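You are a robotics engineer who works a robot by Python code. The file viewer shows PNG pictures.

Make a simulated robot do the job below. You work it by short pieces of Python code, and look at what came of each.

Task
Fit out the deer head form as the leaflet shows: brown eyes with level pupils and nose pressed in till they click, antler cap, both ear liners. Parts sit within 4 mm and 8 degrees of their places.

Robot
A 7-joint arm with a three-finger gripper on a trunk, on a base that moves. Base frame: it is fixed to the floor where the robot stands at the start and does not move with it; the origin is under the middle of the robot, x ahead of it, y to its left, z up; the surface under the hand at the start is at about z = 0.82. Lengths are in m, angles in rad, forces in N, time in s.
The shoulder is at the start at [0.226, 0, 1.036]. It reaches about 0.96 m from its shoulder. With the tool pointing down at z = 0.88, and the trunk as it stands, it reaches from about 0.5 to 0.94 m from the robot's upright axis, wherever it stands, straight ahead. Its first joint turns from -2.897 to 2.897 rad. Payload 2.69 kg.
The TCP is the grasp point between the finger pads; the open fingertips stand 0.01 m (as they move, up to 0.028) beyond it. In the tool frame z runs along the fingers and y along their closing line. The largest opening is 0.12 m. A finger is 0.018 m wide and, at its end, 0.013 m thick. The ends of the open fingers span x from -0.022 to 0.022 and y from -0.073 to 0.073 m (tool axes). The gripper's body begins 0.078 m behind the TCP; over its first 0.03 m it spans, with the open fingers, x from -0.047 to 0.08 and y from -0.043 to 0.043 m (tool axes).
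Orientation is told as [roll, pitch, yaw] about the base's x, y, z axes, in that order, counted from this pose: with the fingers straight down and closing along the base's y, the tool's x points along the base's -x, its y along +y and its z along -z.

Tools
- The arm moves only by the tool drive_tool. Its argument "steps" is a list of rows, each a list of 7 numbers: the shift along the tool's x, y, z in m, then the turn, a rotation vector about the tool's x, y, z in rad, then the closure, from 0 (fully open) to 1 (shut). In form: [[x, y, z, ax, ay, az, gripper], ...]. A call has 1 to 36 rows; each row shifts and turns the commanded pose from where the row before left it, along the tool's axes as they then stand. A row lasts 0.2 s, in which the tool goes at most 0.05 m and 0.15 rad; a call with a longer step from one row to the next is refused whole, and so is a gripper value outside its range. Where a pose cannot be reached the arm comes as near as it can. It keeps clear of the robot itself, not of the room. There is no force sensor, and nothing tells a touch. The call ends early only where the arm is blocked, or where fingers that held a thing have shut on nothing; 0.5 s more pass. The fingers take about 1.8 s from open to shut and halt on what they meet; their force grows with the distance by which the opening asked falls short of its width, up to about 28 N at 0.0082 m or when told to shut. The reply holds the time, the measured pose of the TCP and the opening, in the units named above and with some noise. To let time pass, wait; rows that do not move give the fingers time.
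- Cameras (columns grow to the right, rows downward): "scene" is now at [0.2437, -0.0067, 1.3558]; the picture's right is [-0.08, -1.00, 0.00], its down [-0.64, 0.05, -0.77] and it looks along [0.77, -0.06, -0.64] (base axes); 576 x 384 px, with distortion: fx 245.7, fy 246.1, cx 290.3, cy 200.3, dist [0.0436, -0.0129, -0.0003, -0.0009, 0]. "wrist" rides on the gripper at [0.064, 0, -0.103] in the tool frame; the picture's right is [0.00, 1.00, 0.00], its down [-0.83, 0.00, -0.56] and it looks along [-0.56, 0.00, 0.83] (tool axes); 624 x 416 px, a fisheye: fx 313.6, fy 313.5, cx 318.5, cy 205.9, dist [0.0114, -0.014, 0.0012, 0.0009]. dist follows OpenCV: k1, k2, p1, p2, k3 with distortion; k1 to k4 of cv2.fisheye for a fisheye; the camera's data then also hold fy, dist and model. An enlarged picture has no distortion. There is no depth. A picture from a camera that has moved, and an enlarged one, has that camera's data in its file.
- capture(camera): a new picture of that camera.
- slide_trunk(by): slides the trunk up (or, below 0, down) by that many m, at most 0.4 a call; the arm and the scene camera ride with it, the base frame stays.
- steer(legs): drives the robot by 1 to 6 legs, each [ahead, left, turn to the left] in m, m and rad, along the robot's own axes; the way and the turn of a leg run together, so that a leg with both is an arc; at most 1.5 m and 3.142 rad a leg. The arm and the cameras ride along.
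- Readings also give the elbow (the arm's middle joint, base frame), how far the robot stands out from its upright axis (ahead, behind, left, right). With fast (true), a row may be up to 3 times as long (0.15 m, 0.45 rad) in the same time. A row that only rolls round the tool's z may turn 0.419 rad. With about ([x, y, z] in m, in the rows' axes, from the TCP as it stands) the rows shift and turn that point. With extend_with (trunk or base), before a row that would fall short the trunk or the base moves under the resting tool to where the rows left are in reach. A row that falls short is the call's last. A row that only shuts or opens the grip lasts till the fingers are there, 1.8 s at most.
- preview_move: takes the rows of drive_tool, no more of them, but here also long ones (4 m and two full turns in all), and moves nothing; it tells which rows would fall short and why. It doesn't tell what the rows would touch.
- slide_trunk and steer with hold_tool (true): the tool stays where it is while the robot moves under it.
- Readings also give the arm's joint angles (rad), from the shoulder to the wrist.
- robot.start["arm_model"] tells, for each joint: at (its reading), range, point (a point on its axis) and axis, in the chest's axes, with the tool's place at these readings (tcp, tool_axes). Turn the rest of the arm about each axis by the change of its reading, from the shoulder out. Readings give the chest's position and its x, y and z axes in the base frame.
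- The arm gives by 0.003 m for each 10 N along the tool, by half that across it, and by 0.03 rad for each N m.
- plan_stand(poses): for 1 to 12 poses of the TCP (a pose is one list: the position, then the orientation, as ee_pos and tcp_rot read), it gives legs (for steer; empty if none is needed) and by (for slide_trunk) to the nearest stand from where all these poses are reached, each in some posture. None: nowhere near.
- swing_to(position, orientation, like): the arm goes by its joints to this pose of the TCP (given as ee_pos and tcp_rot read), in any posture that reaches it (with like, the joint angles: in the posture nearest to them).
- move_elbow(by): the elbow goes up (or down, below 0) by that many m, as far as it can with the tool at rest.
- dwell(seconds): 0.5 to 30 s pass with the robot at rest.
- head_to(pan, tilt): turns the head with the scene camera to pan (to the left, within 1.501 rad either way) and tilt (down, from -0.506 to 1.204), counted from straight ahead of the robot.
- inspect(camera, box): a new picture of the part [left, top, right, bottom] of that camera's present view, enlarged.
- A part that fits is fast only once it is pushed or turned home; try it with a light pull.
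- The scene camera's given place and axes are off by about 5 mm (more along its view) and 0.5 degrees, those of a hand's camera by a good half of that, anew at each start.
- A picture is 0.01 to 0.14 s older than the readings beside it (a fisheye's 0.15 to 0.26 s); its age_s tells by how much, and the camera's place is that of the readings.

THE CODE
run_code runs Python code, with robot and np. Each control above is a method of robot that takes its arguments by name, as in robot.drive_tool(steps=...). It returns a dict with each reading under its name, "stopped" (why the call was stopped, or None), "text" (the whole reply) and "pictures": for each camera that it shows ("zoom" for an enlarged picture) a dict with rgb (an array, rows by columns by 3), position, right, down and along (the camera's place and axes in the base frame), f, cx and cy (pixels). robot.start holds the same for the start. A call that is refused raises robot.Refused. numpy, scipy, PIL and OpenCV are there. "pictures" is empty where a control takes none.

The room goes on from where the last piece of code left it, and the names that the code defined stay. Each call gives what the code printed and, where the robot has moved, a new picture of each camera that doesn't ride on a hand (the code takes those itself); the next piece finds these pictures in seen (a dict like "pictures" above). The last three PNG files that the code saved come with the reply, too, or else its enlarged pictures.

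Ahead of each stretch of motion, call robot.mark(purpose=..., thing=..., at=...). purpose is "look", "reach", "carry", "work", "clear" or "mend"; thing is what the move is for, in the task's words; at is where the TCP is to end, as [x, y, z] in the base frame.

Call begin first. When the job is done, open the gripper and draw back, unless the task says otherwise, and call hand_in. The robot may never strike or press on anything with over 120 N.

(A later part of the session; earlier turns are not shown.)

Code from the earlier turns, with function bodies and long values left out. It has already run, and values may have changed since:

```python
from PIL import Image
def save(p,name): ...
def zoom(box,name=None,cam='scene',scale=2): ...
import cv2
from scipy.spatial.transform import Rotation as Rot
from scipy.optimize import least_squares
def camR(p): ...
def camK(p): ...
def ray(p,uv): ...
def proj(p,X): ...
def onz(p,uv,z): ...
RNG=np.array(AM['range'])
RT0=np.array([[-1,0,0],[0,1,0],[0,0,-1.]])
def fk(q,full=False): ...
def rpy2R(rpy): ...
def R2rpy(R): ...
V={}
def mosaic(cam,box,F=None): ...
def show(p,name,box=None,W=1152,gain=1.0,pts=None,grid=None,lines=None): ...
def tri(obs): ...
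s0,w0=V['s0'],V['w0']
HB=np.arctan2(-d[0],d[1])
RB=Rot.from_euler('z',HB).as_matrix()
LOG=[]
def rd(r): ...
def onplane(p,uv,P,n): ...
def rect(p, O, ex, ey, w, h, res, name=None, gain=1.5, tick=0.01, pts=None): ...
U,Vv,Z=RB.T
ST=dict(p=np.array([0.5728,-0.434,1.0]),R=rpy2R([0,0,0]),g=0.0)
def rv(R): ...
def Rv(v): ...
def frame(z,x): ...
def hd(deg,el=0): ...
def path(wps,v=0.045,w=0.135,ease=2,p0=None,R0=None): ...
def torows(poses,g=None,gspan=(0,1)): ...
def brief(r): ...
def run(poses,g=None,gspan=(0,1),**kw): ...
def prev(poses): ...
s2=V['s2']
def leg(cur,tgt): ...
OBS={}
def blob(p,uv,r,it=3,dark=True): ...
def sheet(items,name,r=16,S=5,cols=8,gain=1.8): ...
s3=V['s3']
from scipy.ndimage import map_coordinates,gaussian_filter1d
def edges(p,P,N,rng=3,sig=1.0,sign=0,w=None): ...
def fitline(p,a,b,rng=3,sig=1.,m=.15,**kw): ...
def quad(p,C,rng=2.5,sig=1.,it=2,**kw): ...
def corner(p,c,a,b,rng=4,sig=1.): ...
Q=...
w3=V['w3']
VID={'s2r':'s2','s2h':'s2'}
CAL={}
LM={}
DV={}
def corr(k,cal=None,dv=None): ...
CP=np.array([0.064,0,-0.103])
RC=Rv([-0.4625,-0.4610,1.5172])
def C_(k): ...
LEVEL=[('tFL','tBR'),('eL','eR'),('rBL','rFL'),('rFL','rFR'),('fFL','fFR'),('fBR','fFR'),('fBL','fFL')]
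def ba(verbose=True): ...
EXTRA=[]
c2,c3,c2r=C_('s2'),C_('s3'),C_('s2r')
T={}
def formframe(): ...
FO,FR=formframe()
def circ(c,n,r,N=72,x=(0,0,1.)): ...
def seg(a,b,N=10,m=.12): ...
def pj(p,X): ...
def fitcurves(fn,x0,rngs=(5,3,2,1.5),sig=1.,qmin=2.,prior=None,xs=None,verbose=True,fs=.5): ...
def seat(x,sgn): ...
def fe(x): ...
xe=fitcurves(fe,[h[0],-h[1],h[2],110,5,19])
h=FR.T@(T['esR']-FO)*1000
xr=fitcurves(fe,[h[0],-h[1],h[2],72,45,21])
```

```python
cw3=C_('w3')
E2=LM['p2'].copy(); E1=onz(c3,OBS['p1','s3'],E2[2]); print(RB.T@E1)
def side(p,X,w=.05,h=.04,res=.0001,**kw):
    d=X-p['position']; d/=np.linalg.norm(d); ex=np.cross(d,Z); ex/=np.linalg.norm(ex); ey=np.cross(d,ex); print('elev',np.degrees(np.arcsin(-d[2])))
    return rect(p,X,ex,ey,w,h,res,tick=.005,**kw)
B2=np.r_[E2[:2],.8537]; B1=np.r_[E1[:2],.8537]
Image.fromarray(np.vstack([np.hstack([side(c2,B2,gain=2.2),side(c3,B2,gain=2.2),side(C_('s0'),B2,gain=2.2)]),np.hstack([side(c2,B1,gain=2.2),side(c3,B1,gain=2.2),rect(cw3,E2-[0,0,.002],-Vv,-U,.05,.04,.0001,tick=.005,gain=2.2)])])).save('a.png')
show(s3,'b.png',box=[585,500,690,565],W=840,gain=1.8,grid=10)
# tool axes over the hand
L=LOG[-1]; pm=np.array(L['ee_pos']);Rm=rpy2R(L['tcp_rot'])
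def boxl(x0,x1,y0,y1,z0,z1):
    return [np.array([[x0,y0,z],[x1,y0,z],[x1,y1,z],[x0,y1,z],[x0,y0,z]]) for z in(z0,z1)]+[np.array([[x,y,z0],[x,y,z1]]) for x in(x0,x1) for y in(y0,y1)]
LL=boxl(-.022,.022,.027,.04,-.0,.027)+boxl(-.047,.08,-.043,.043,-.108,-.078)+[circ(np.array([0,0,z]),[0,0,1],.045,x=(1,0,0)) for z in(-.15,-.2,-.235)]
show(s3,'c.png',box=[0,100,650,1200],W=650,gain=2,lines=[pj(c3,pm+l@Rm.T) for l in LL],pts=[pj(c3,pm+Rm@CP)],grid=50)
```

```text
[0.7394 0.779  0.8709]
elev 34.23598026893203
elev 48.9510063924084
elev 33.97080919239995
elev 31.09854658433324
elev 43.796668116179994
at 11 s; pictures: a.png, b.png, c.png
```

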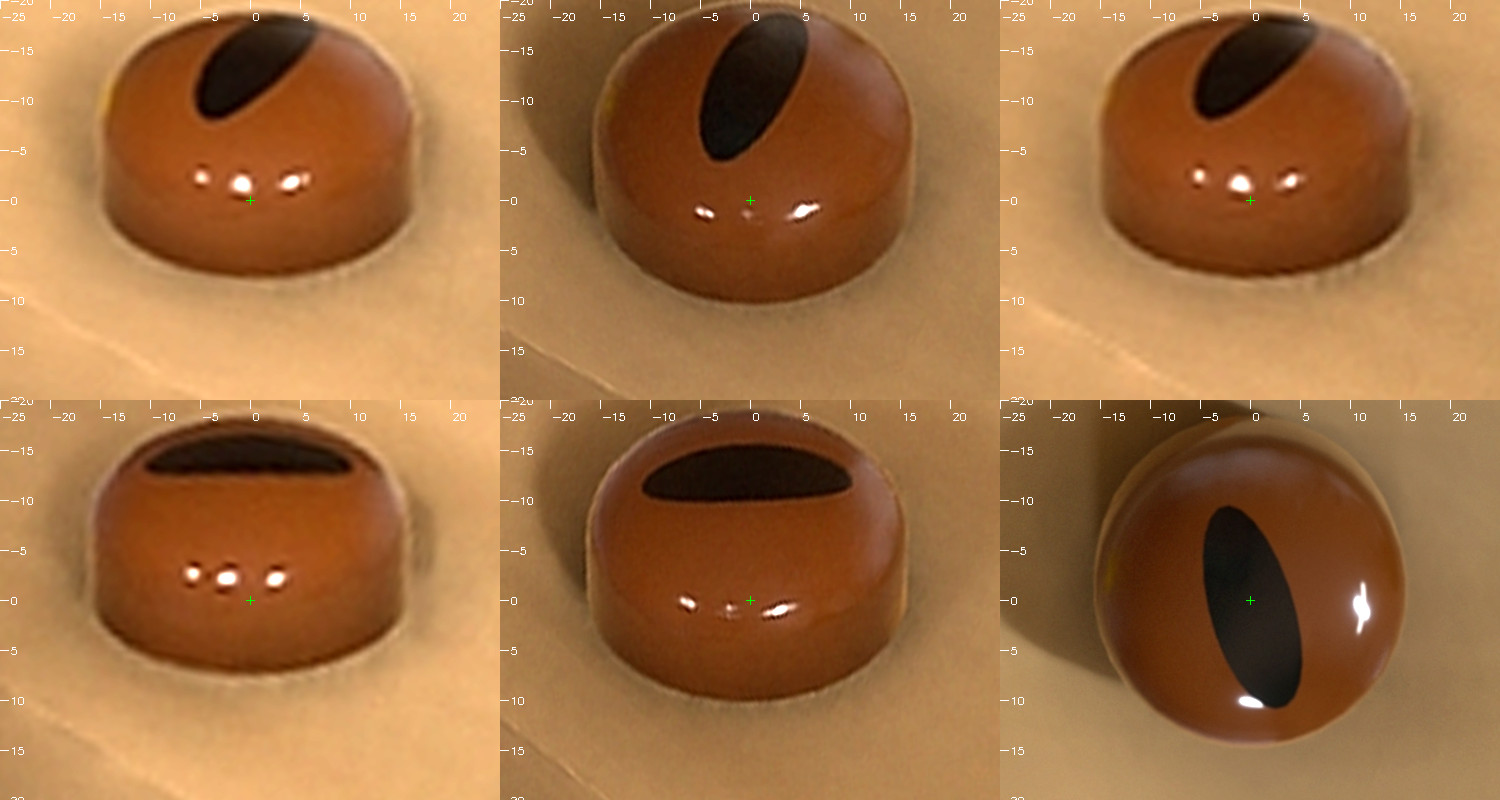

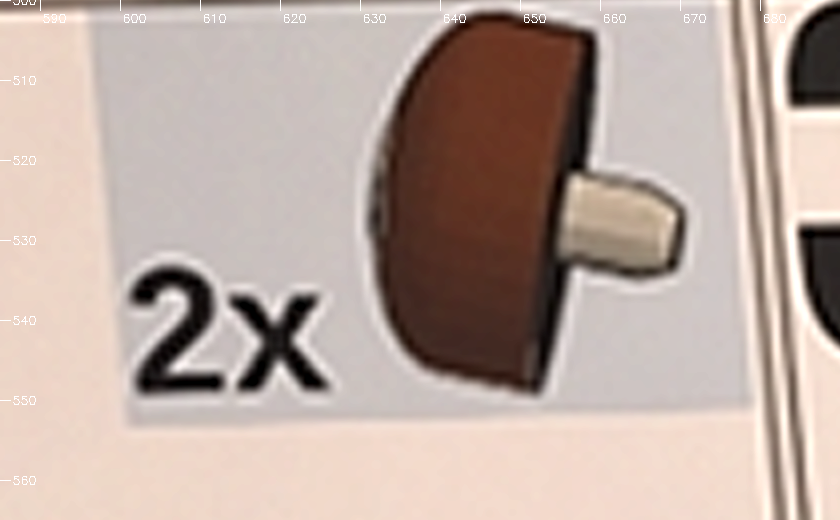

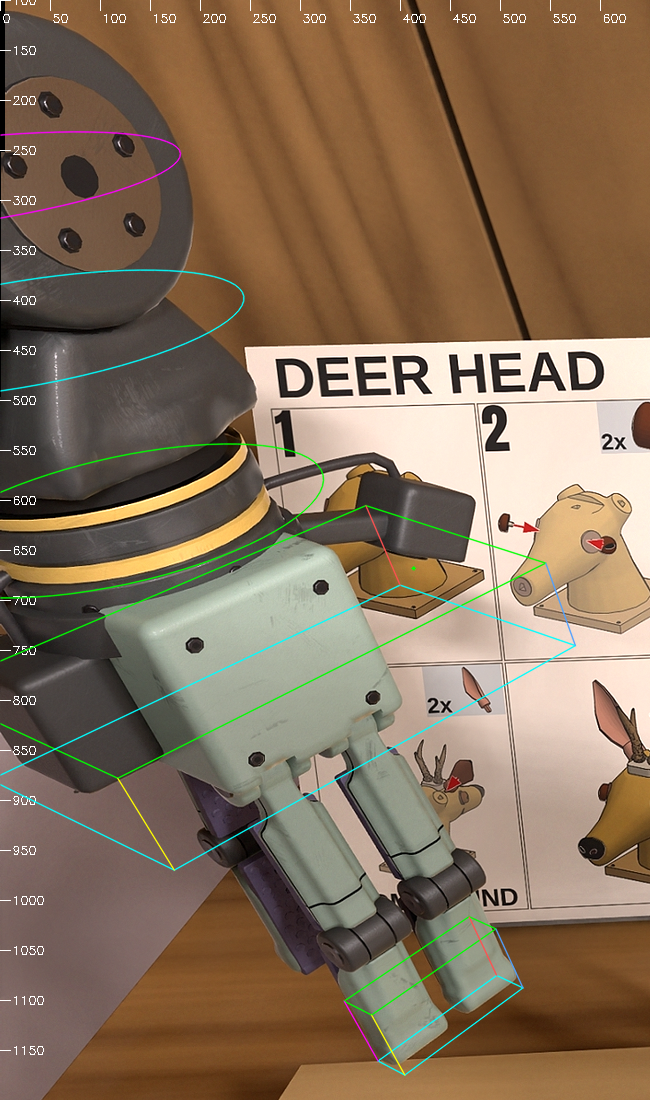

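```python
def intool(p,pm,Rm):
    q=dict(p); q.update(position=Rm.T@(p['position']-pm),right=Rm.T@p['right'],down=Rm.T@p['down'],along=Rm.T@p['along']); return q
def wtool(k):
    q=dict(V[k]); c=CAL['wrist']; R=RC@Rv(c[3:]); q.update(position=CP+RC@c[:3],right=R[:,0],down=R[:,1],along=R[:,2]); return q
wt=wtool('w2'); ex_,ey_,ez_=np.eye(3)
for uv,x,y in [((442,339),.009,-1),((468,557),-.009,-1),((1220,163),.022,1),((1193,404),.004,1),((1181,500),-.004,1),((1159,703),-.022,1),((240,717),.009,-1),((298,964),-.009,-1),((1418,497),.022,1),((1363,782),.004,1)]:
    print(onplane(wt,uv,[x,0,0],ex_)*1e3,onplane(wt,uv,[0,y*.027,0],ey_)*1e3)
h3=intool(c3,pm,Rm); h0=intool(C_('s0'),np.array([0.5728,-0.434,1.0]),RT0); print(h3['position'],h0['position'])
show(s0,'a.png',box=[1780,30,2555,1020],W=775,gain=1.8,grid=50)
for n,a,b in [('screw -x top',(195,745),(2094,581)),('screw +x top',(321,687),(2180,645)),('screw -x low',(256,859),(2022,728)),('screw +x low',(373,797),(2111,747))]:
    print(n,tri([(h3,blob(s3,a,13)),(h0,b)]))
for n,uv in [('darkbox low',(90,892)),('darkbox up',(20,788))]: print(n,onplane(h3,uv,[-.047,0,0],ex_))
show(s3,'b.png',box=[1650,320,2350,1470],W=700,gain=1.5,grid=50)
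```

```text
[  9.     -24.7575  18.8759] [  4.6683 -27.      28.7284]
[ -9.     -25.1184  20.1207] [-13.811  -27.      28.3644]
[22.     26.8976 17.3503] [21.8328 27.     17.8485]
[ 4.     27.422  19.4871] [ 4.9803 27.     17.4399]
[-4.     27.4971 20.1079] [-2.6894 27.     17.6917]
[-22.      27.6257  20.049 ] [-19.9096  27.      17.0248]
[  9.     -26.6047 -26.2068] [  8.2847 -27.     -25.191 ]
[ -9.     -27.115  -24.1748] [ -8.7257 -27.     -24.4731]
[ 22.      28.2097 -27.4807] [ 23.8749  27.     -30.9536]
[  4.      29.2655 -24.5983] [  8.899   27.     -31.0893]
[-0.1717  0.4496 -0.3293] [ 0.3281  0.428  -0.3559]
screw -x top (array([-0.0171,  0.0419, -0.1302]), array([0.0001, 0.0001]))
screw +x top (array([ 0.0168,  0.042 , -0.1302]), array([0.0002, 0.0002]))
screw -x low (array([-0.0135,  0.0373, -0.0844]), array([0.0063, 0.0063]))
screw +x low (array([ 0.0168,  0.0421, -0.0944]), array([0.0001, 0.0001]))
darkbox low [-0.047   0.0208 -0.0958]
darkbox up [-0.047   0.0184 -0.1273]
at 11 s; pictures: a.png, b.png
```

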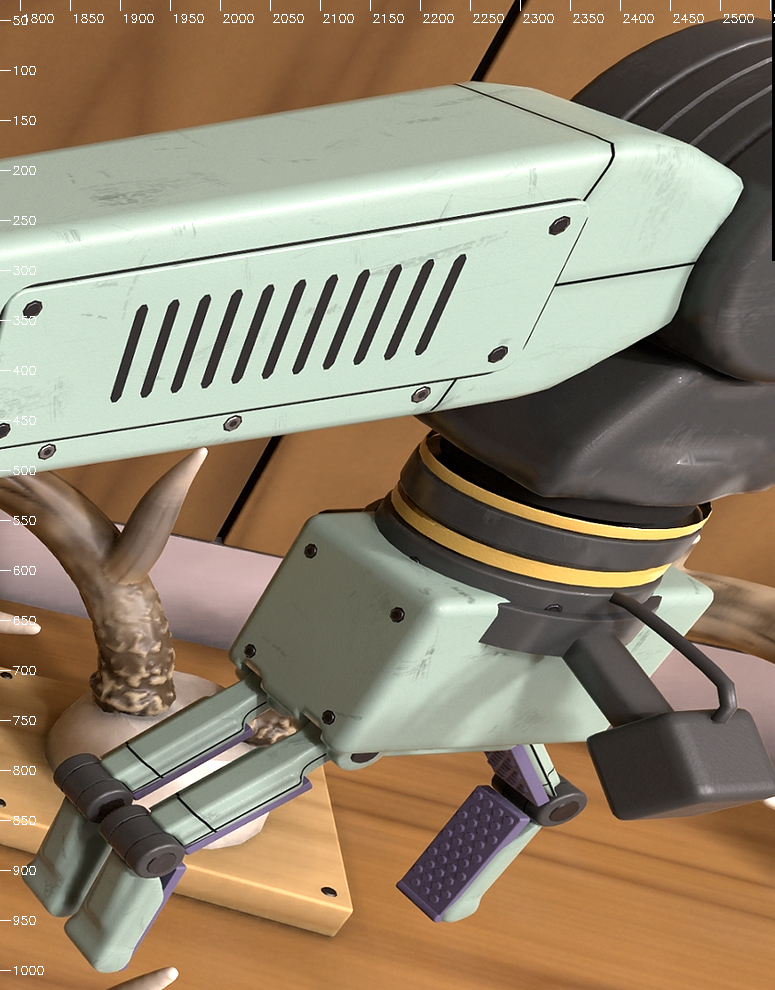

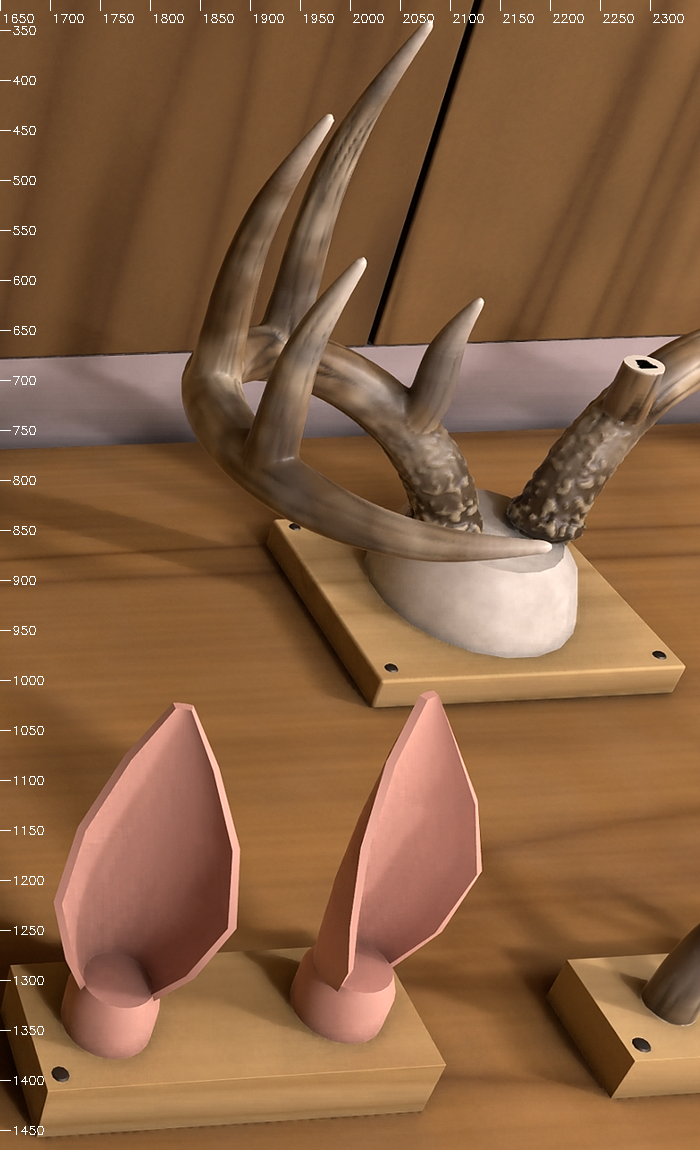

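```python
w0t=wtool('w0')
Image.fromarray(np.vstack([np.hstack([rect(wt,[0,-.0265,0],ez_,-ex_,.07,.06,.00014,tick=.005,gain=2.5),rect(wt,[0,.027,0],ez_,-ex_,.07,.06,.00014,tick=.005,gain=2.5),rect(h3,[0,-.0265,0],ez_,-ex_,.07,.06,.00014,tick=.005,gain=2.5)]),
np.hstack([rect(w0t,[0,-.06,-.01],ez_,-ex_,.07,.06,.00014,tick=.005),rect(w0t,[0,.06,-.01],ez_,-ex_,.07,.06,.00014,tick=.005),rect(h0,[0,-.06,-.01],ez_,-ex_,.07,.06,.00014,tick=.005,gain=2.5)])])).save('a.png')
Image.fromarray(np.hstack([rect(h3,[0,.04,-.02],ex_,ez_,.07,.14,.00016,tick=.005,gain=2),rect(h3,[-.022,.03,-.02],ey_,ez_,.07,.14,.00016,tick=.005,gain=2),rect(h0,[.022,.05,-.02],-ey_,ez_,.07,.14,.00016,tick=.005,gain=2)])).save('b.png')
```

```text
at 11 s; pictures: a.png, b.png
```

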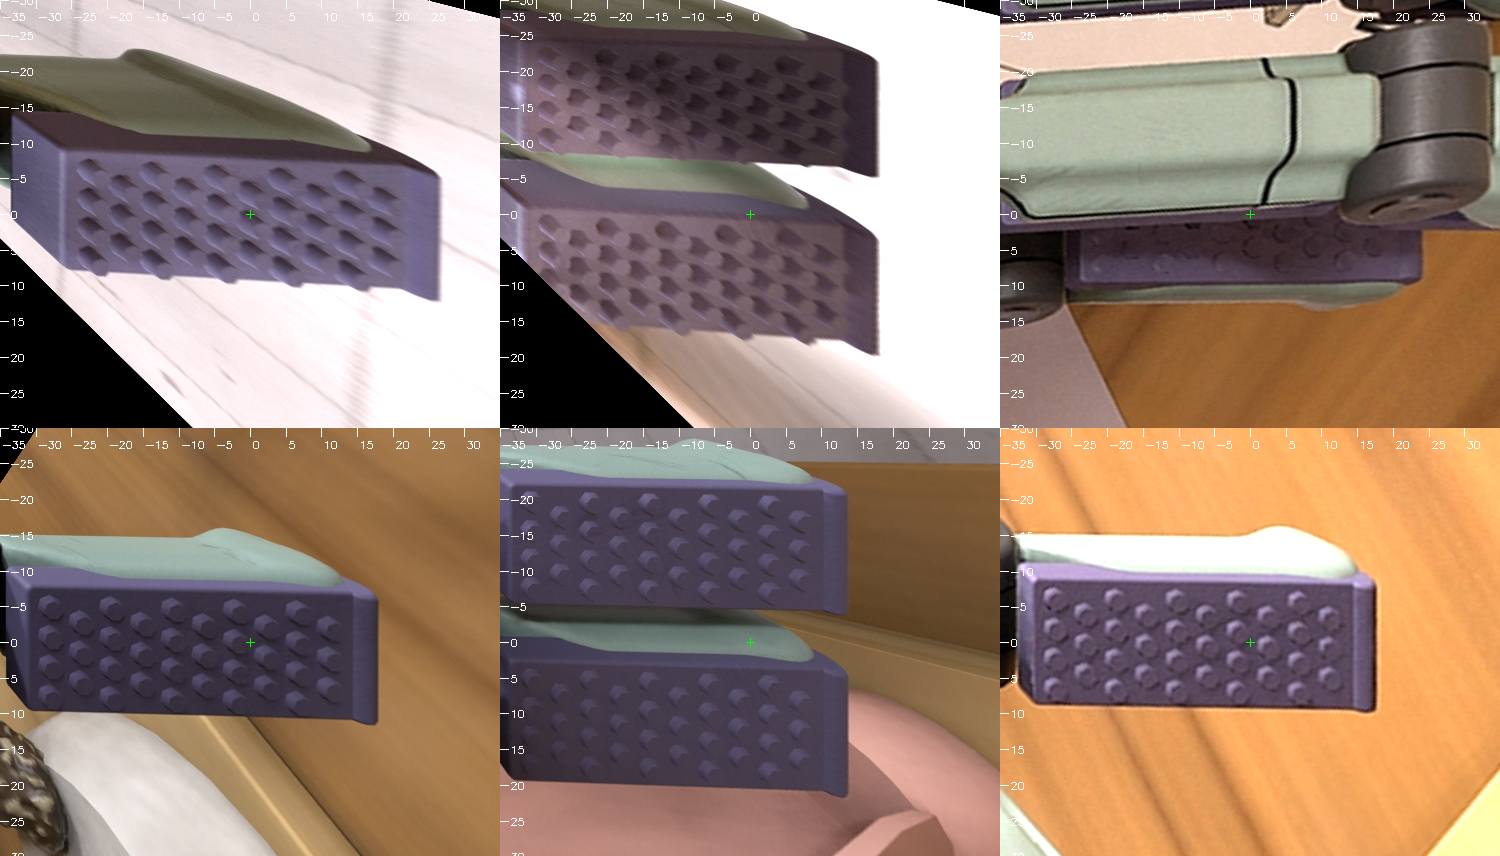

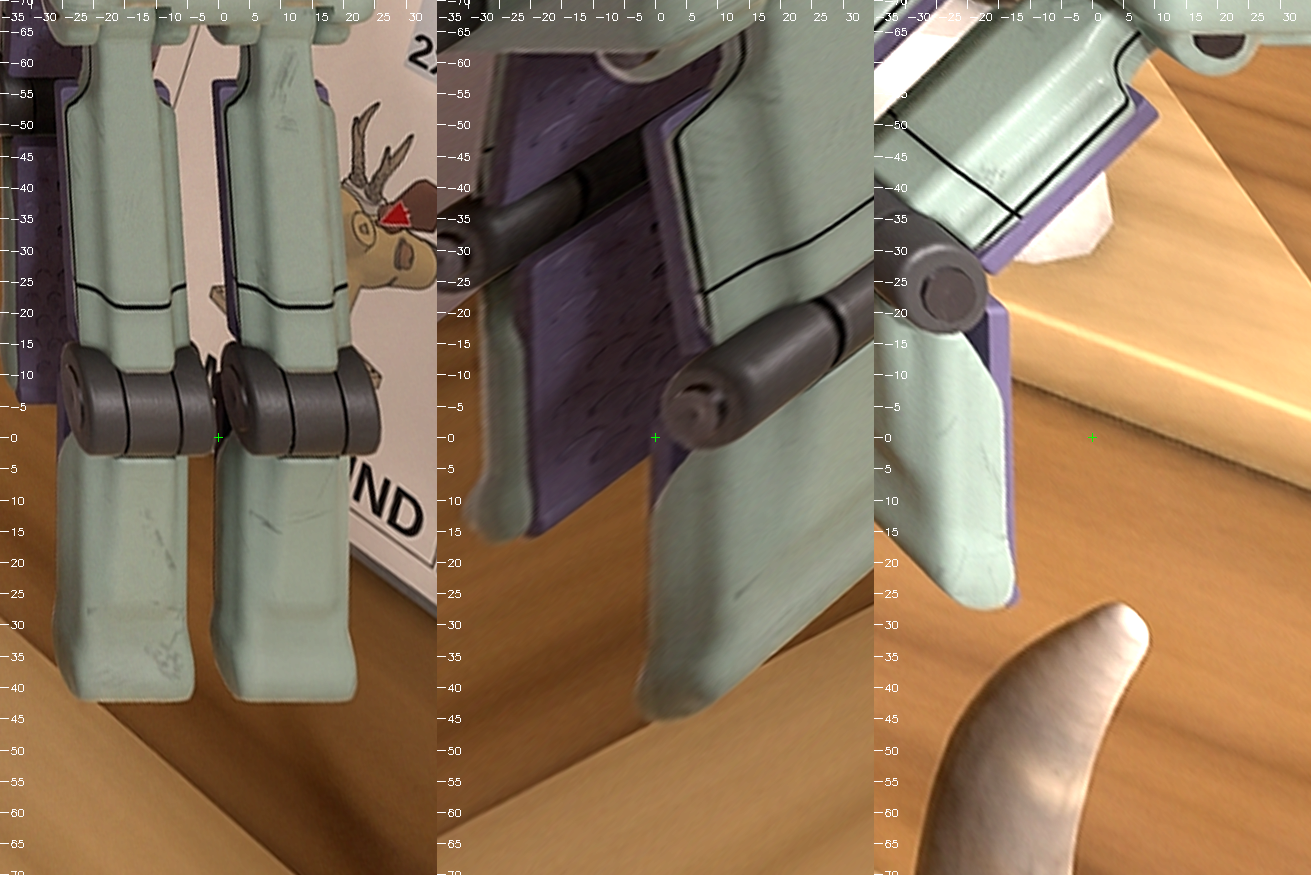

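```python
def unrect(p,O,c,px): return pj(p,np.array(O)+(px[0]-c[0])*.00014*ez_-(px[1]-c[1])*.00014*ex_)
PAD=[]
for k,p,O,c,s,L in [('w0',w0t,[0,-.06,-.01],(250,642),-1,[((32,586),0,1,1),((353,594),0,1,0),((353,719),0,-1,0),((32,710),0,-1,1)]),
 ('w0',w0t,[0,.06,-.01],(750,642),1,[((822,488),1,1,0),((822,611),1,-1,0),((822,662),-1,1,0),((822,790),-1,-1,0)]),
 ('w2',wt,[0,-.0265,0],(250,214),-1,[((66,148),0,1,1),((404,165),0,1,0),((404,289),0,-1,0),((66,269),0,-1,1)]),
 ('w2',wt,[0,.027,0],(750,214),1,[((846,47),1,1,0),((846,166),1,-1,0),((846,223),-1,1,0),((846,340),-1,-1,0)])]:
    for px,f,e,pr in L: PAD.append((k,s,f,e,pr,unrect(p,O,c,px)))
def padres(c,m):
    R=RC@cv2.Rodrigues(c[3:])[0]; o=CP+RC@c[:3]; out=[]
    for k,s,f,e,pr,uv in PAD:
        X=np.array([f*m[1]+e*m[0],s*(m[2] if k=='w0' else m[3]),(m[6] if k=='w0' else m[4])-pr*m[5]]); Xc=(X-o)@R
        out.append((Xc[:2]/Xc[2]*V[k]['f']+[V[k]['cx'],V[k]['cy']]-uv)/3)
    return np.concatenate(out)
m0=np.array([.0088,.0128,.0607,.0275,.021,.0446,.0044])
s=least_squares(lambda x:np.r_[padres(x[:6],x[6:]),(x[:6]-CAL['wrist'])/[.0015,.0015,.002,.003,.003,.003],(x[6:]-m0)/[.0003,.0005,.0005,.0005,.002,.0004,.0006]],np.r_[CAL['wrist'],m0],x_scale=1e-3)
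print(s.x*1e3,s.cost); PADM=s.x[6:]
EXTRA[:]=[lambda cal,dv,X:padres(cal['wrist'],PADM)/2]
ba(); print(RB.T@LM['p2'], 'wrist cam in tool',wtool('w2')['position'])
for L in LOG:
    p,R=fk(L['joint angles']); Rc=np.array(L['chest axes']).T; print(Rc@p+L['chest position']-L['ee_pos'], rv(rpy2R(L['tcp_rot']).T@Rc@R))
```

```text
[ 2.9761 -0.2739  2.6849  1.8804 -7.9567 -1.5955  8.782  12.9105 60.7458 27.7264 21.6571 44.4402  4.2519] 26.614239614345326
cost 17.356178172307608 84
scene [-0.8395 -0.2507  1.2057 -0.9593  8.0763  0.9217] [0.8691 0.9847 0.9322 0.6708 1.2822 1.0594]
wrist [ 2.056  -0.3647  2.7669  0.7135 -1.1893 -0.5974] [0.3703 0.3123 0.2445 2.4419 2.5411 1.7687]
s0 [-0.2 -0.   0.1  0.1 -0.  -0.1] tFL:0.1 tBR:0.1 eR:0.1 tine:0.1 rFL:0.1 rBL:0.1 rFR:0.1
s1 [-0.1  0.  -0.1 -0.1  0.2  0.2] tFL:0.1 tBR:0.1
s2 [-0.   0.   0.  -0.1 -0.1 -0.2] tFL:0.4 tBR:0.2 fFR:0.0 eL:0.2 eR:0.1 hR:0.2 n0:0.1 n1:0.0 n2:0.1 n3:0.1 c0:0.2 c1:0.0 c2:0.2 c3:0.0 tcBL:0.5
s2r [-0.   0.   0.  -0.1 -0.1 -0.2] rBL:0.2 rFL:0.1 rFR:0.1
s3 [ 0.1 -0.2 -0.  -0.2 -0.   0. ] tFL:0.2 tBR:0.2 fFR:0.0 eL:0.1 tine:0.0 rBL:0.2 rFL:0.2 rFR:0.1 hR:0.2 py1:0.0 p2:0.1 py2:0.4 n0:0.1 n1:0.0 n2:0.1 n3:0.0 c0:0.2 c1:0.0 c2:0.1 c3:0.0 tcBL:0.5
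w0 [ 1.   0.9  0.2  3.1 -1.5  0.9] eR:0.1 tine:0.4 fFR:0.1 rFL:0.1 rBL:0.2
w3 [-0.1 -0.  -0.3 -0.4  0.7 -1.6] p2:0.5 py1:0.0 py2:1.4 tcBL:3.0
[0.742  0.6497 0.8691] wrist cam in tool [ 0.0628  0.0021 -0.1005]
[-0.0002  0.      0.0002] [ 0.0004  0.0009 -0.0015]
[0.0016 0.0005 0.0005] [0.0009 0.0002 0.0014]
[0.0012 0.0011 0.0007] [-0.0007 -0.0033  0.0019]
[-0.0005 -0.0015  0.0002] [-0.0013  0.0006  0.0047]
at 11 s; pictures: none, as the robot has not moved
```

```python
for L in LOG[1:]:
    p,R=fk(L['joint angles']); Rc=np.array(L['chest axes']).T; p=Rc@p+L['chest position'];R=Rc@R; print(R.T@(L['wcam']['position']-p)*1e3,rv(R.T@camR(L['wcam'])))
_pj=pj
def pj(p,X):
    X=np.asarray(X,float)
    if X.shape[-1]==2: return X
    Xc=(X-p['position'])@np.array([p['right'],p['down'],p['along']]).T; return Xc[...,:2]/Xc[...,2:]*p['f']+[p['cx'],p['cy']]
from scipy.spatial import ConvexHull
def sil(p,X,N=90):
    P=pj(p,X); H=ConvexHull(P); c=P.mean(0); a=np.linspace(0,2*np.pi,N+1); D=np.c_[np.cos(a),np.sin(a)]
    nd=D@H.equations[:,:2].T; t=np.where(nd>1e-9,-(H.equations[:,:2]@c+H.equations[:,2])/np.maximum(nd,1e-9),1e9).min(1)
    return c+t[:,None]*D
def eyeh(r,S): return S[1]+S[2]*np.maximum(0,1-(r/S[0])**2)**S[3]
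def eyemesh(S):
    rr=S[0]*np.sin(np.linspace(np.pi/2,0.05,14)); pr=np.r_[[[S[6],0]],np.c_[rr,eyeh(rr,S)]]; a=np.linspace(0,2*np.pi,96,endpoint=False)
    return np.concatenate([np.c_[r*np.cos(a),r*np.sin(a),np.full(96,h)] for r,h in pr])/1000
def pupil(S):
    a=np.linspace(0,2*np.pi,49); x=S[4]*np.cos(a);y=S[5]*np.sin(a); return np.c_[x,y,eyeh(np.hypot(x,y),S)]/1000
def eyeitems(p,c,R,S,**kw): return [(p,sil(p,c+eyemesh(S)@R.T),kw),(p,c+pupil(S)@R.T,dict(kw,sign=0))]
c0,c2,c3,cw3=C_('s0'),C_('s2'),C_('s3'),C_('w3')
def f(x):
    S=x[7:]; out=[]
    for p in (c2,c3,cw3): out+=eyeitems(p,RB@x[[0,1,6]]/1000,RB@Rv([0,0,np.radians(x[2])]),S)
    for p in (c2,c3): out+=eyeitems(p,RB@x[[3,4,6]]/1000,RB@Rv([0,0,np.radians(x[5])]),S)
    return out
xE=fitcurves(f,[742,649.5,16,741,780,-44,854,15.6,10,6,.7,10.3,4.2,15.6],rngs=(5,3,2,1.5,1.5)); print(xE); ES=xE[7:]
its=f(xE); T_=[]
for i in range(0,10,2):
    p=its[i][0]; P=its[i][1]; c=P.mean(0); r=np.abs(P-c).max()*1.2
    T_.append(show(p,None,box=[c[0]-r,c[1]-r,c[0]+r,c[1]+r+.1],W=300,gain=2,lines=[P,pj(p,its[i+1][1])])[:300])
Image.fromarray(np.hstack(T_)).save('a.png')
for n in LM: print(n,RB.T@LM[n],end='; ')
```

```text
[  62.4234   -0.7605 -103.8695] [-0.4633 -0.4593  1.5147]
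[  64.5845    1.1604 -104.3194] [-0.4622 -0.4603  1.5155]
[  63.6423   -2.1281 -103.2493] [-0.4624 -0.4592  1.5143]
n 654 mad px 0.45 sd [0.0301 0.0203 0.3823 0.0456 0.0486 0.5669 0.0872 0.036  0.1682 0.1374 0.0316 0.0544 0.0318 0.0462]
[742.2205 649.531   16.6698 740.0972 779.2706 -39.1804 853.6891  15.6649   9.7827   7.1154   0.7772  10.0354   4.1832  15.6139]
c0 [0.9614 0.3573 1.0351]; c1 [0.9616 0.3502 1.0351]; c2 [0.9484 0.3463 1.0348]; c3 [0.948  0.3611 1.0349]; eL [0.7177 0.2226 0.8528]; eR [0.7662 0.0772 0.8528]; fFR [0.9353 0.2733 0.8367]; hR [0.9099 0.2954 0.9957]; n0 [0.7671 0.3538 0.9544]; n1 [0.7671 0.3472 0.9544]; n2 [0.7672 0.3437 0.9416]; n3 [0.767  0.3574 0.9416]; p2 [0.742  0.6497 0.8691]; py1 [0.741  0.7147 0.8672]; py2 [0.7429 0.5896 0.8675]; rBL [ 1.0906 -0.0196  0.8409]; rFL [ 0.9603 -0.0217  0.8409]; rFR [ 0.9628 -0.172   0.8409]; tBR [0.8684 0.4991 0.8535]; tFL [0.7169 0.8223 0.8536]; tcBL [0.8697 0.8321 0.8535]; tcFR [0.714  0.4839 0.853 ]; tine [ 0.7217 -0.0177  0.8469];
at 11 s; pictures: a.png
```

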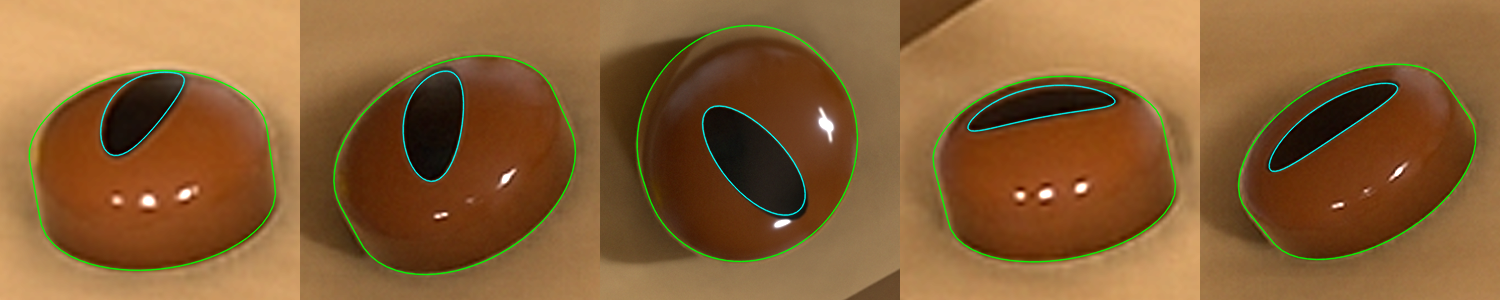

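```python
RC=Rv([-0.4626,-0.4596,1.5148])
def fkw(L,q=None):
    p,R=fk(L['joint angles'] if q is None else q); Rc=np.array(L['chest axes']).T; return Rc@p+L['chest position'],Rc@R
def fused(L,w):
    pf,Rf=fkw(L); R=camR(w)@RC.T; R=Rot.from_matrix(np.array([R,Rf,rpy2R(L['tcp_rot'])])).mean([.6,.25,.15]).as_matrix()
    return .5*np.array(L['ee_pos'])+.35*pf+.15*(w['position']-R@CP),R
def setw(k):
    p,R=fused(V[k]['log'],V[k]); V[k].update(o0=p+R@CP,R0=R@RC,sig=[.0005]*3+[.0015]*3,tp=p,tR=R)
setw('w0');setw('w3'); ba()
def toolpose(k):
    d=DV.get(k,np.zeros(6)); return V[k]['tp']+d[:3],Rv(d[3:])@V[k]['tR']
def ikstep(q,p,R,Cp,Rc,ez=None):
    p=Rc.T@(p-Cp);R=Rc.T@R;q=np.array(q,float)
    def f(q):
        a,B,pts=fk(q,True); return np.r_[a-p,cv2.Rodrigues(B@R.T)[0].ravel()*.3, 0 if ez is None else .05*(pts[3][2]+Cp[2]-ez)]
    for _ in range(25):
        e=f(q)
        if np.linalg.norm(e)<2e-5: break
        J=np.array([(f(q+1e-4*d)-e)/1e-4 for d in np.eye(7)]).T; dq=-J.T@np.linalg.solve(J@J.T+1e-5*np.eye(7),e)
        q=np.clip(q+dq*min(1,.3/np.abs(dq).max()),RNG[:,0],RNG[:,1])
    return q,np.linalg.norm(f(q)[:6])
def chain(P,r0,r1=None,step=.006):
    P=np.array(P,float); r1=r0 if r1 is None else r1; s=np.r_[0,np.cumsum(np.linalg.norm(np.diff(P,axis=0),axis=1))]; t=np.linspace(0,s[-1],int(s[-1]/step)+2)
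    return np.c_[np.array([np.interp(t,s,P[:,i]) for i in range(3)]).T@RB.T,r0+(r1-r0)*t/s[-1]]
def slab(O,a,b,r=.002,step=.015):
    O,a,b=map(np.array,(O,a,b)); G=np.array([O+i*a+j*b for i in np.linspace(0,1,int(np.linalg.norm(a)/step)+2) for j in np.linspace(0,1,int(np.linalg.norm(b)/step)+2)]); return np.c_[G@RB.T,np.full(len(G),r)]
OB={'cap':np.vstack([chain([(.83,.565,.87),(.832,.582,.935),(.8125,.588,.98)],.011,.003),chain([(.832,.582,.935),(.855,.584,.962)],.007,.003),chain([(.83,.537,.87),(.835,.52,.935),(.815,.514,.98)],.011,.003),chain([(.835,.52,.935),(.86,.519,.96)],.007,.003),slab((.815,.528,.862),(.035,0,0),(0,.047,0),.008,.008)]),
'earL':np.vstack([chain([(.745,.195,.87),(.745,.195,.935)],.018,.036),chain([(.745,.195,.935),(.7544,.195,1.011)],.036,.005)]),
'earR':np.vstack([chain([(.745,.105,.87),(.745,.105,.935)],.018,.036),chain([(.745,.105,.935),(.7537,.107,1.011)],.036,.005)]),
'rack':np.vstack([chain([(1.03,-.07,.89),(1.055,-.02,.96),(1.05,.036,.98),(.99,.095,.99),(.9186,.1,.997),(.868,.072,1.005),(.838,.02,1.014)],.02,.005),chain([(.9186,.1,1.0),(.917,.1,1.06),(.916,.087,1.101)],.012,.004),chain([(.99,.095,.99),(.987,.098,1.08),(.983,.082,1.135)],.013,.004),chain([(1.05,.036,.98),(1.045,.04,1.09),(1.038,.02,1.156)],.013,.004),chain([(1.03,-.12,.89),(1.055,-.17,.96),(1.05,-.228,.98),(.99,-.287,.99),(.92,-.29,.997),(.87,-.265,1.005),(.84,-.215,1.014)],.03,.01)]),
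'form':np.vstack([chain([(.792,.3505,.945),(.86,.352,.968),(.93,.353,.98)],.03,.055),chain([(.93,.353,.98),(1.0,.354,.985)],.055,.06),chain([(1.01,.354,.97),(1.03,.354,.86)],.055,.07)]),
'leaflet':slab((.997,.473,.825),(.152,0,.26),(-.01,.42,0)),'tray':slab((.71,.487,.851),(.165,0,0),(0,.345,0)),'bench':slab((.647,-.5,.81),(.3,0,0),(0,1.5,0),.01,.03),
'nose':chain([(.743,.52,.856),(.743,.536,.856)],.022),'tines':np.vstack([chain([(.73,v,.85),(.73,v-.02,z)],.012,.02) for v,z in[(-.04,.95),(-.1,.9),(-.17,.94),(-.24,.99)]]),
'desk':slab((-.4,.76,.9),(.53,0,0),(0,.3,0),.02,.04),'wall':slab((1.19,-.3,.85),(0,1.3,0),(0,0,.6),.0,.03)}
def sbox(X,lo,hi):
    d=np.maximum(np.array(lo)-X,X-np.array(hi)); return np.linalg.norm(np.maximum(d,0),axis=1)+np.minimum(d.max(1),0)
def scap(X,a,b,r):
    t=np.clip((X-a)@(b-a)/max((b-a)@(b-a),1e-9),0,1); return np.linalg.norm(X-a-t[:,None]*(b-a),axis=1)-r
def handsd(X,w):
    h=w/2; o=max(h+.02,.04)
    return dict(fingers=np.minimum(sbox(X,(-.022,h,-.03),(.022,h+.014,.027)),sbox(X,(-.024,min(h,.02),-.085),(.024,o,-.017))),thumb=np.minimum(sbox(X,(-.009,-h-.014,-.03),(.009,-h,.027)),sbox(X,(-.011,-o,-.085),(.011,-min(h,.02),-.017))),
     body=sbox(X,(-.026,-.043,-.14),(.026,.043,-.078)),motor=sbox(X,(-.047,-.025,-.14),(-.02,.025,-.09)),cam=sbox(X,(.025,-.02,-.15),(.083,.02,-.099)),ring=scap(X,np.array([0,0,-.15]),np.array([0,0,-.17]),.04),wrist=scap(X,np.array([0,0,-.19]),np.array([0,0,-.235]),.053))
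def check(poses,L=None,w=.054,ez=None,skip=(),base=None,q=None,top=6,held=None):
    L=LOG[-1] if L is None else L; q=L['joint angles'] if q is None else q
    Cp,Rc=(np.array(L['chest position']),np.array(L['chest axes']).T) if base is None else base
    best={}; me=0; ql=9
    for i,(p,R) in enumerate(poses):
        q,e=ikstep(q,p,R,Cp,Rc,ez); me=max(me,e); pts=fk(q,True)[2]@Rc.T+Cp; ql=min(ql,np.minimum(q-RNG[:,0],RNG[:,1]-q).min())
        for n,O in OB.items():
            if n in skip: continue
            d=handsd((O[:,:3]-p)@R,w); d.update(fore=scap(O[:,:3],pts[3],pts[5],.05),elbow=scap(O[:,:3],pts[3],pts[3],.08),upper=scap(O[:,:3],pts[1],pts[3],.06))
            if held is not None:
                H=held[:,:3]@R.T+p; d['held']=(np.linalg.norm(O[:,None,:3]-H[None],axis=2)-held[:,3]).min(1)
            for m,x in d.items():
                v=(x-O[:,3]).min()
                if v<best.get((n,m),(9,))[0]: best[n,m]=(v,i)
    if top:
        print(' ik err %.4f lim %.2f'%(me,ql),'q',q.round(2),'elbow',(RB.T@pts[3]).round(3),'wrist',(RB.T@pts[5]).round(3))
        print('  ',', '.join('%s/%s %.0f@%d'%(k[0],k[1],v[0]*1e3,v[1]) for k,v in sorted(best.items(),key=lambda a:a[1])[:top]))
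    check.best=best; check.pts=pts; check.err=me
    return q
c2,c3,cw3=C_('s2'),C_('s3'),C_('w3'); FO,FR=formframe()
xE=fitcurves(f,xE,rngs=(3,2,1.5,1.5)); print(xE); ES=xE[7:]
xe=fitcurves(fe,xe,rngs=(3,2,1.5)); xr=fitcurves(fe,xr,rngs=(3,2,1.5)); print(xe,xr)
ST['p'],ST['R']=toolpose('w3')
def partframe(axis,up): # z out of the part's face, x 'up'
    return frame(axis,up)
def gripT(th,zb,xb=0):
    # part frame in tool: base centre, axes; the hand leans toward the part's 'up' by th
    Rt=Rv([0,np.radians(th),0])@np.diag([1,-1,-1.]); return np.array([xb,0,zb]),Rt.T
def toolfor(P,F,G): R=F@G[1].T; return P-R@G[0],R
PE=RB@xE[[0,1,6]]/1000; FE=partframe(Z,RB@hd(xE[2]-90))
SL,nL=seat(xe,1); FL=partframe(nL,Z)
for th in (0,8):
    G=gripT(th,.0298); pg,Rg=toolfor(PE,FE,G); pi_,Ri=toolfor(SL,FL,G); print(th,RB.T@Rg[:,2],RB.T@Ri[:,2])
    a=path([(pg+Z*.045,Rg),(pg,Rg)]); q=check(a)
    b=path([(pg+Z*.03,Rg),(pg+Z*.14,Rg),(pi_+nL*.06+Z*.01,Ri),(pi_,Ri,.01)],p0=pg,R0=Rg); check(b,q=q,w=.032,skip=['tray'])
```

```text
cost 16.178438989442142 84
scene [-0.928  -0.8066  0.9236 -1.0033  8.3265  0.9957] [0.843  0.8562 0.807  0.6677 1.1453 0.9544]
wrist [ 1.7124 -0.3652  2.7873  0.0824 -0.3599  0.3698] [0.306  0.267  0.2432 2.0348 2.019  1.4905]
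s0 [-0.2  0.   0.1  0.1 -0.  -0.1] tFL:0.1 tBR:0.1 eR:0.1 tine:0.0 rFL:0.1 rBL:0.1 rFR:0.1
s1 [-0.   0.  -0.1 -0.1  0.2  0.1] tFL:0.1 tBR:0.1
s2 [ 0.   0.1  0.  -0.  -0.1 -0.1] tFL:0.4 tBR:0.2 fFR:0.1 eL:0.2 eR:0.1 hR:0.2 n0:0.1 n1:0.0 n2:0.1 n3:0.1 c0:0.2 c1:0.0 c2:0.1 c3:0.0 tcBL:0.8
s2r [ 0.   0.1  0.  -0.  -0.1 -0.1] rBL:0.2 rFL:0.1 rFR:0.1
s3 [ 0.  -0.2  0.  -0.2  0.   0. ] tFL:0.2 tBR:0.2 fFR:0.0 eL:0.2 tine:0.0 rBL:0.2 rFL:0.2 rFR:0.1 hR:0.2 py1:0.2 p2:0.1 py2:0.2 n0:0.1 n1:0.0 n2:0.1 n3:0.1 c0:0.2 c1:0.0 c2:0.1 c3:0.0 tcBL:0.3
w0 [ 0.3  0.2  0.   0.8 -0.4  0.5] eR:0.2 tine:0.3 fFR:0.3 rFL:0.1 rBL:0.3
w3 [ 0.  -0.  -0.1 -0.1  0.1 -0.3] p2:0.5 py1:0.8 py2:0.7 tcBL:2.6
n 647 mad px 0.47 sd [0.0301 0.0224 0.4243 0.0533 0.0527 0.7284 0.0924 0.0402 0.1369 0.1152 0.0344 0.0658 0.0314 0.0448]
[741.8156 649.0048  15.903  739.7767 778.5939 -39.0721 854.7194  15.6005  10.2752   6.8833   0.8705  10.0646   4.1883  15.4527]
n 209 mad px 0.28 sd [0.0786 0.0163 0.0504 0.0771 0.0842 0.0298]
n 212 mad px 0.11 sd [0.0512 0.0091 0.0251 0.0245 0.0181 0.013 ]
[-46.1202  57.4871 996.4481 115.5804  11.2466  19.9606] [  57.7371   56.0597 1033.7571   76.569    45.9052   21.3825]
0 [ 0.  0. -1.] [ 0.4384 -0.8774 -0.195 ]
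 ik err 0.0000 lim 0.18 q [-1.59  1.66  1.41  1.94  1.43  1.69  0.92] elbow [0.397 0.748 1.074] wrist [0.742 0.649 1.12 ]
   tray/fingers 5@12, tray/thumb 5@12, cap/cam 28@12, bench/fingers 38@12, bench/thumb 38@12, cap/body 50@11
 ik err 0.0000 lim 0.15 q [-1.35  1.11  1.14  1.83  0.98  1.05  0.84] elbow [0.472 0.703 0.89 ] wrist [0.791 0.643 1.048]
   form/fingers 4@30, cap/motor 5@30, cap/wrist 5@30, cap/fingers 10@16, cap/ring 13@30, cap/body 13@30
8 [-0.0381  0.1338 -0.9903] [ 0.422  -0.8446 -0.3296]
 ik err 0.0000 lim 0.17 q [-1.54  1.73  1.46  1.98  1.48  1.7   0.84] elbow [0.415 0.743 1.097] wrist [0.752 0.614 1.117]
   tray/fingers 1@12, tray/thumb 4@12, cap/cam 28@12, cap/body 32@12, bench/fingers 35@12, bench/thumb 36@12
 ik err 0.0000 lim 0.13 q [-1.33  1.22  1.15  1.82  1.02  1.09  0.75] elbow [0.48  0.715 0.926] wrist [0.796 0.634 1.084]
   form/fingers 5@30, cap/fingers 11@16, cap/motor 14@30, form/thumb 15@30, cap/thumb 18@12, cap/cam 28@0
at 11 s; pictures: none, as the robot has not moved
```

```python
G=gripT(8,.0298); pg,Rg=toolfor(PE,FE,G)
robot.mark(purpose='reach',thing='brown eye',at=pg.tolist())
r=run(path([(pg+Z*.04,Rg)]),g=0.58)
def wview(k,box):
    V[k]=mosaic('wrist',box); V[k]['log']=LOG[-1]; setw(k); return V[k]
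def sview(k,box):
    V[k]=mosaic('scene',box); V[k]['log']=LOG[-1]; return V[k]
wview('w4',[180,5,470,250]); show(V['w4'],'a.png',gain=2,grid=100)
sview('s4',[60,130,330,320]); VID['s4']='s3'; show(V['s4'],'b.png',gain=1.6,grid=100)
print(V['s4']['position'],V['s3']['position'],V['s4']['along'],V['s3']['along']); print('fused err',Rg.T@(V['w4']['tp']-ST['p']),rv(Rg.T@V['w4']['tR']))
```

```text
t 13.1 ee [0.9722 0.1468 0.9235] bench [0.7424 0.6446 0.9235] grip 0.0503 q [-1.538, 1.785, 1.393, 1.955, 1.407, 1.74, 0.853] elbow(b) [0.4135 0.7421 1.1171] chest [0.4343, 0.1869, 1.036] stopped None
   err tool mm [0.3205 0.6264 0.6915] mrad [ 1.4799  4.6226 -3.7683]  cam in cmd tool [  63.9631   -0.3003 -103.4796] cam in meas tool [  64.1268   -0.8399 -103.8745] [-0.4626 -0.4609  1.5192]
[0.5333 0.1192 1.3592] [0.5327 0.1188 1.3593] [ 0.6503 -0.461  -0.6038] [ 0.6505 -0.4607 -0.6038]
fused err [0.0004 0.0005 0.0005] [ 0.0009  0.0044 -0.0009]
at 13 s; pictures: scene, a.png, b.png
```

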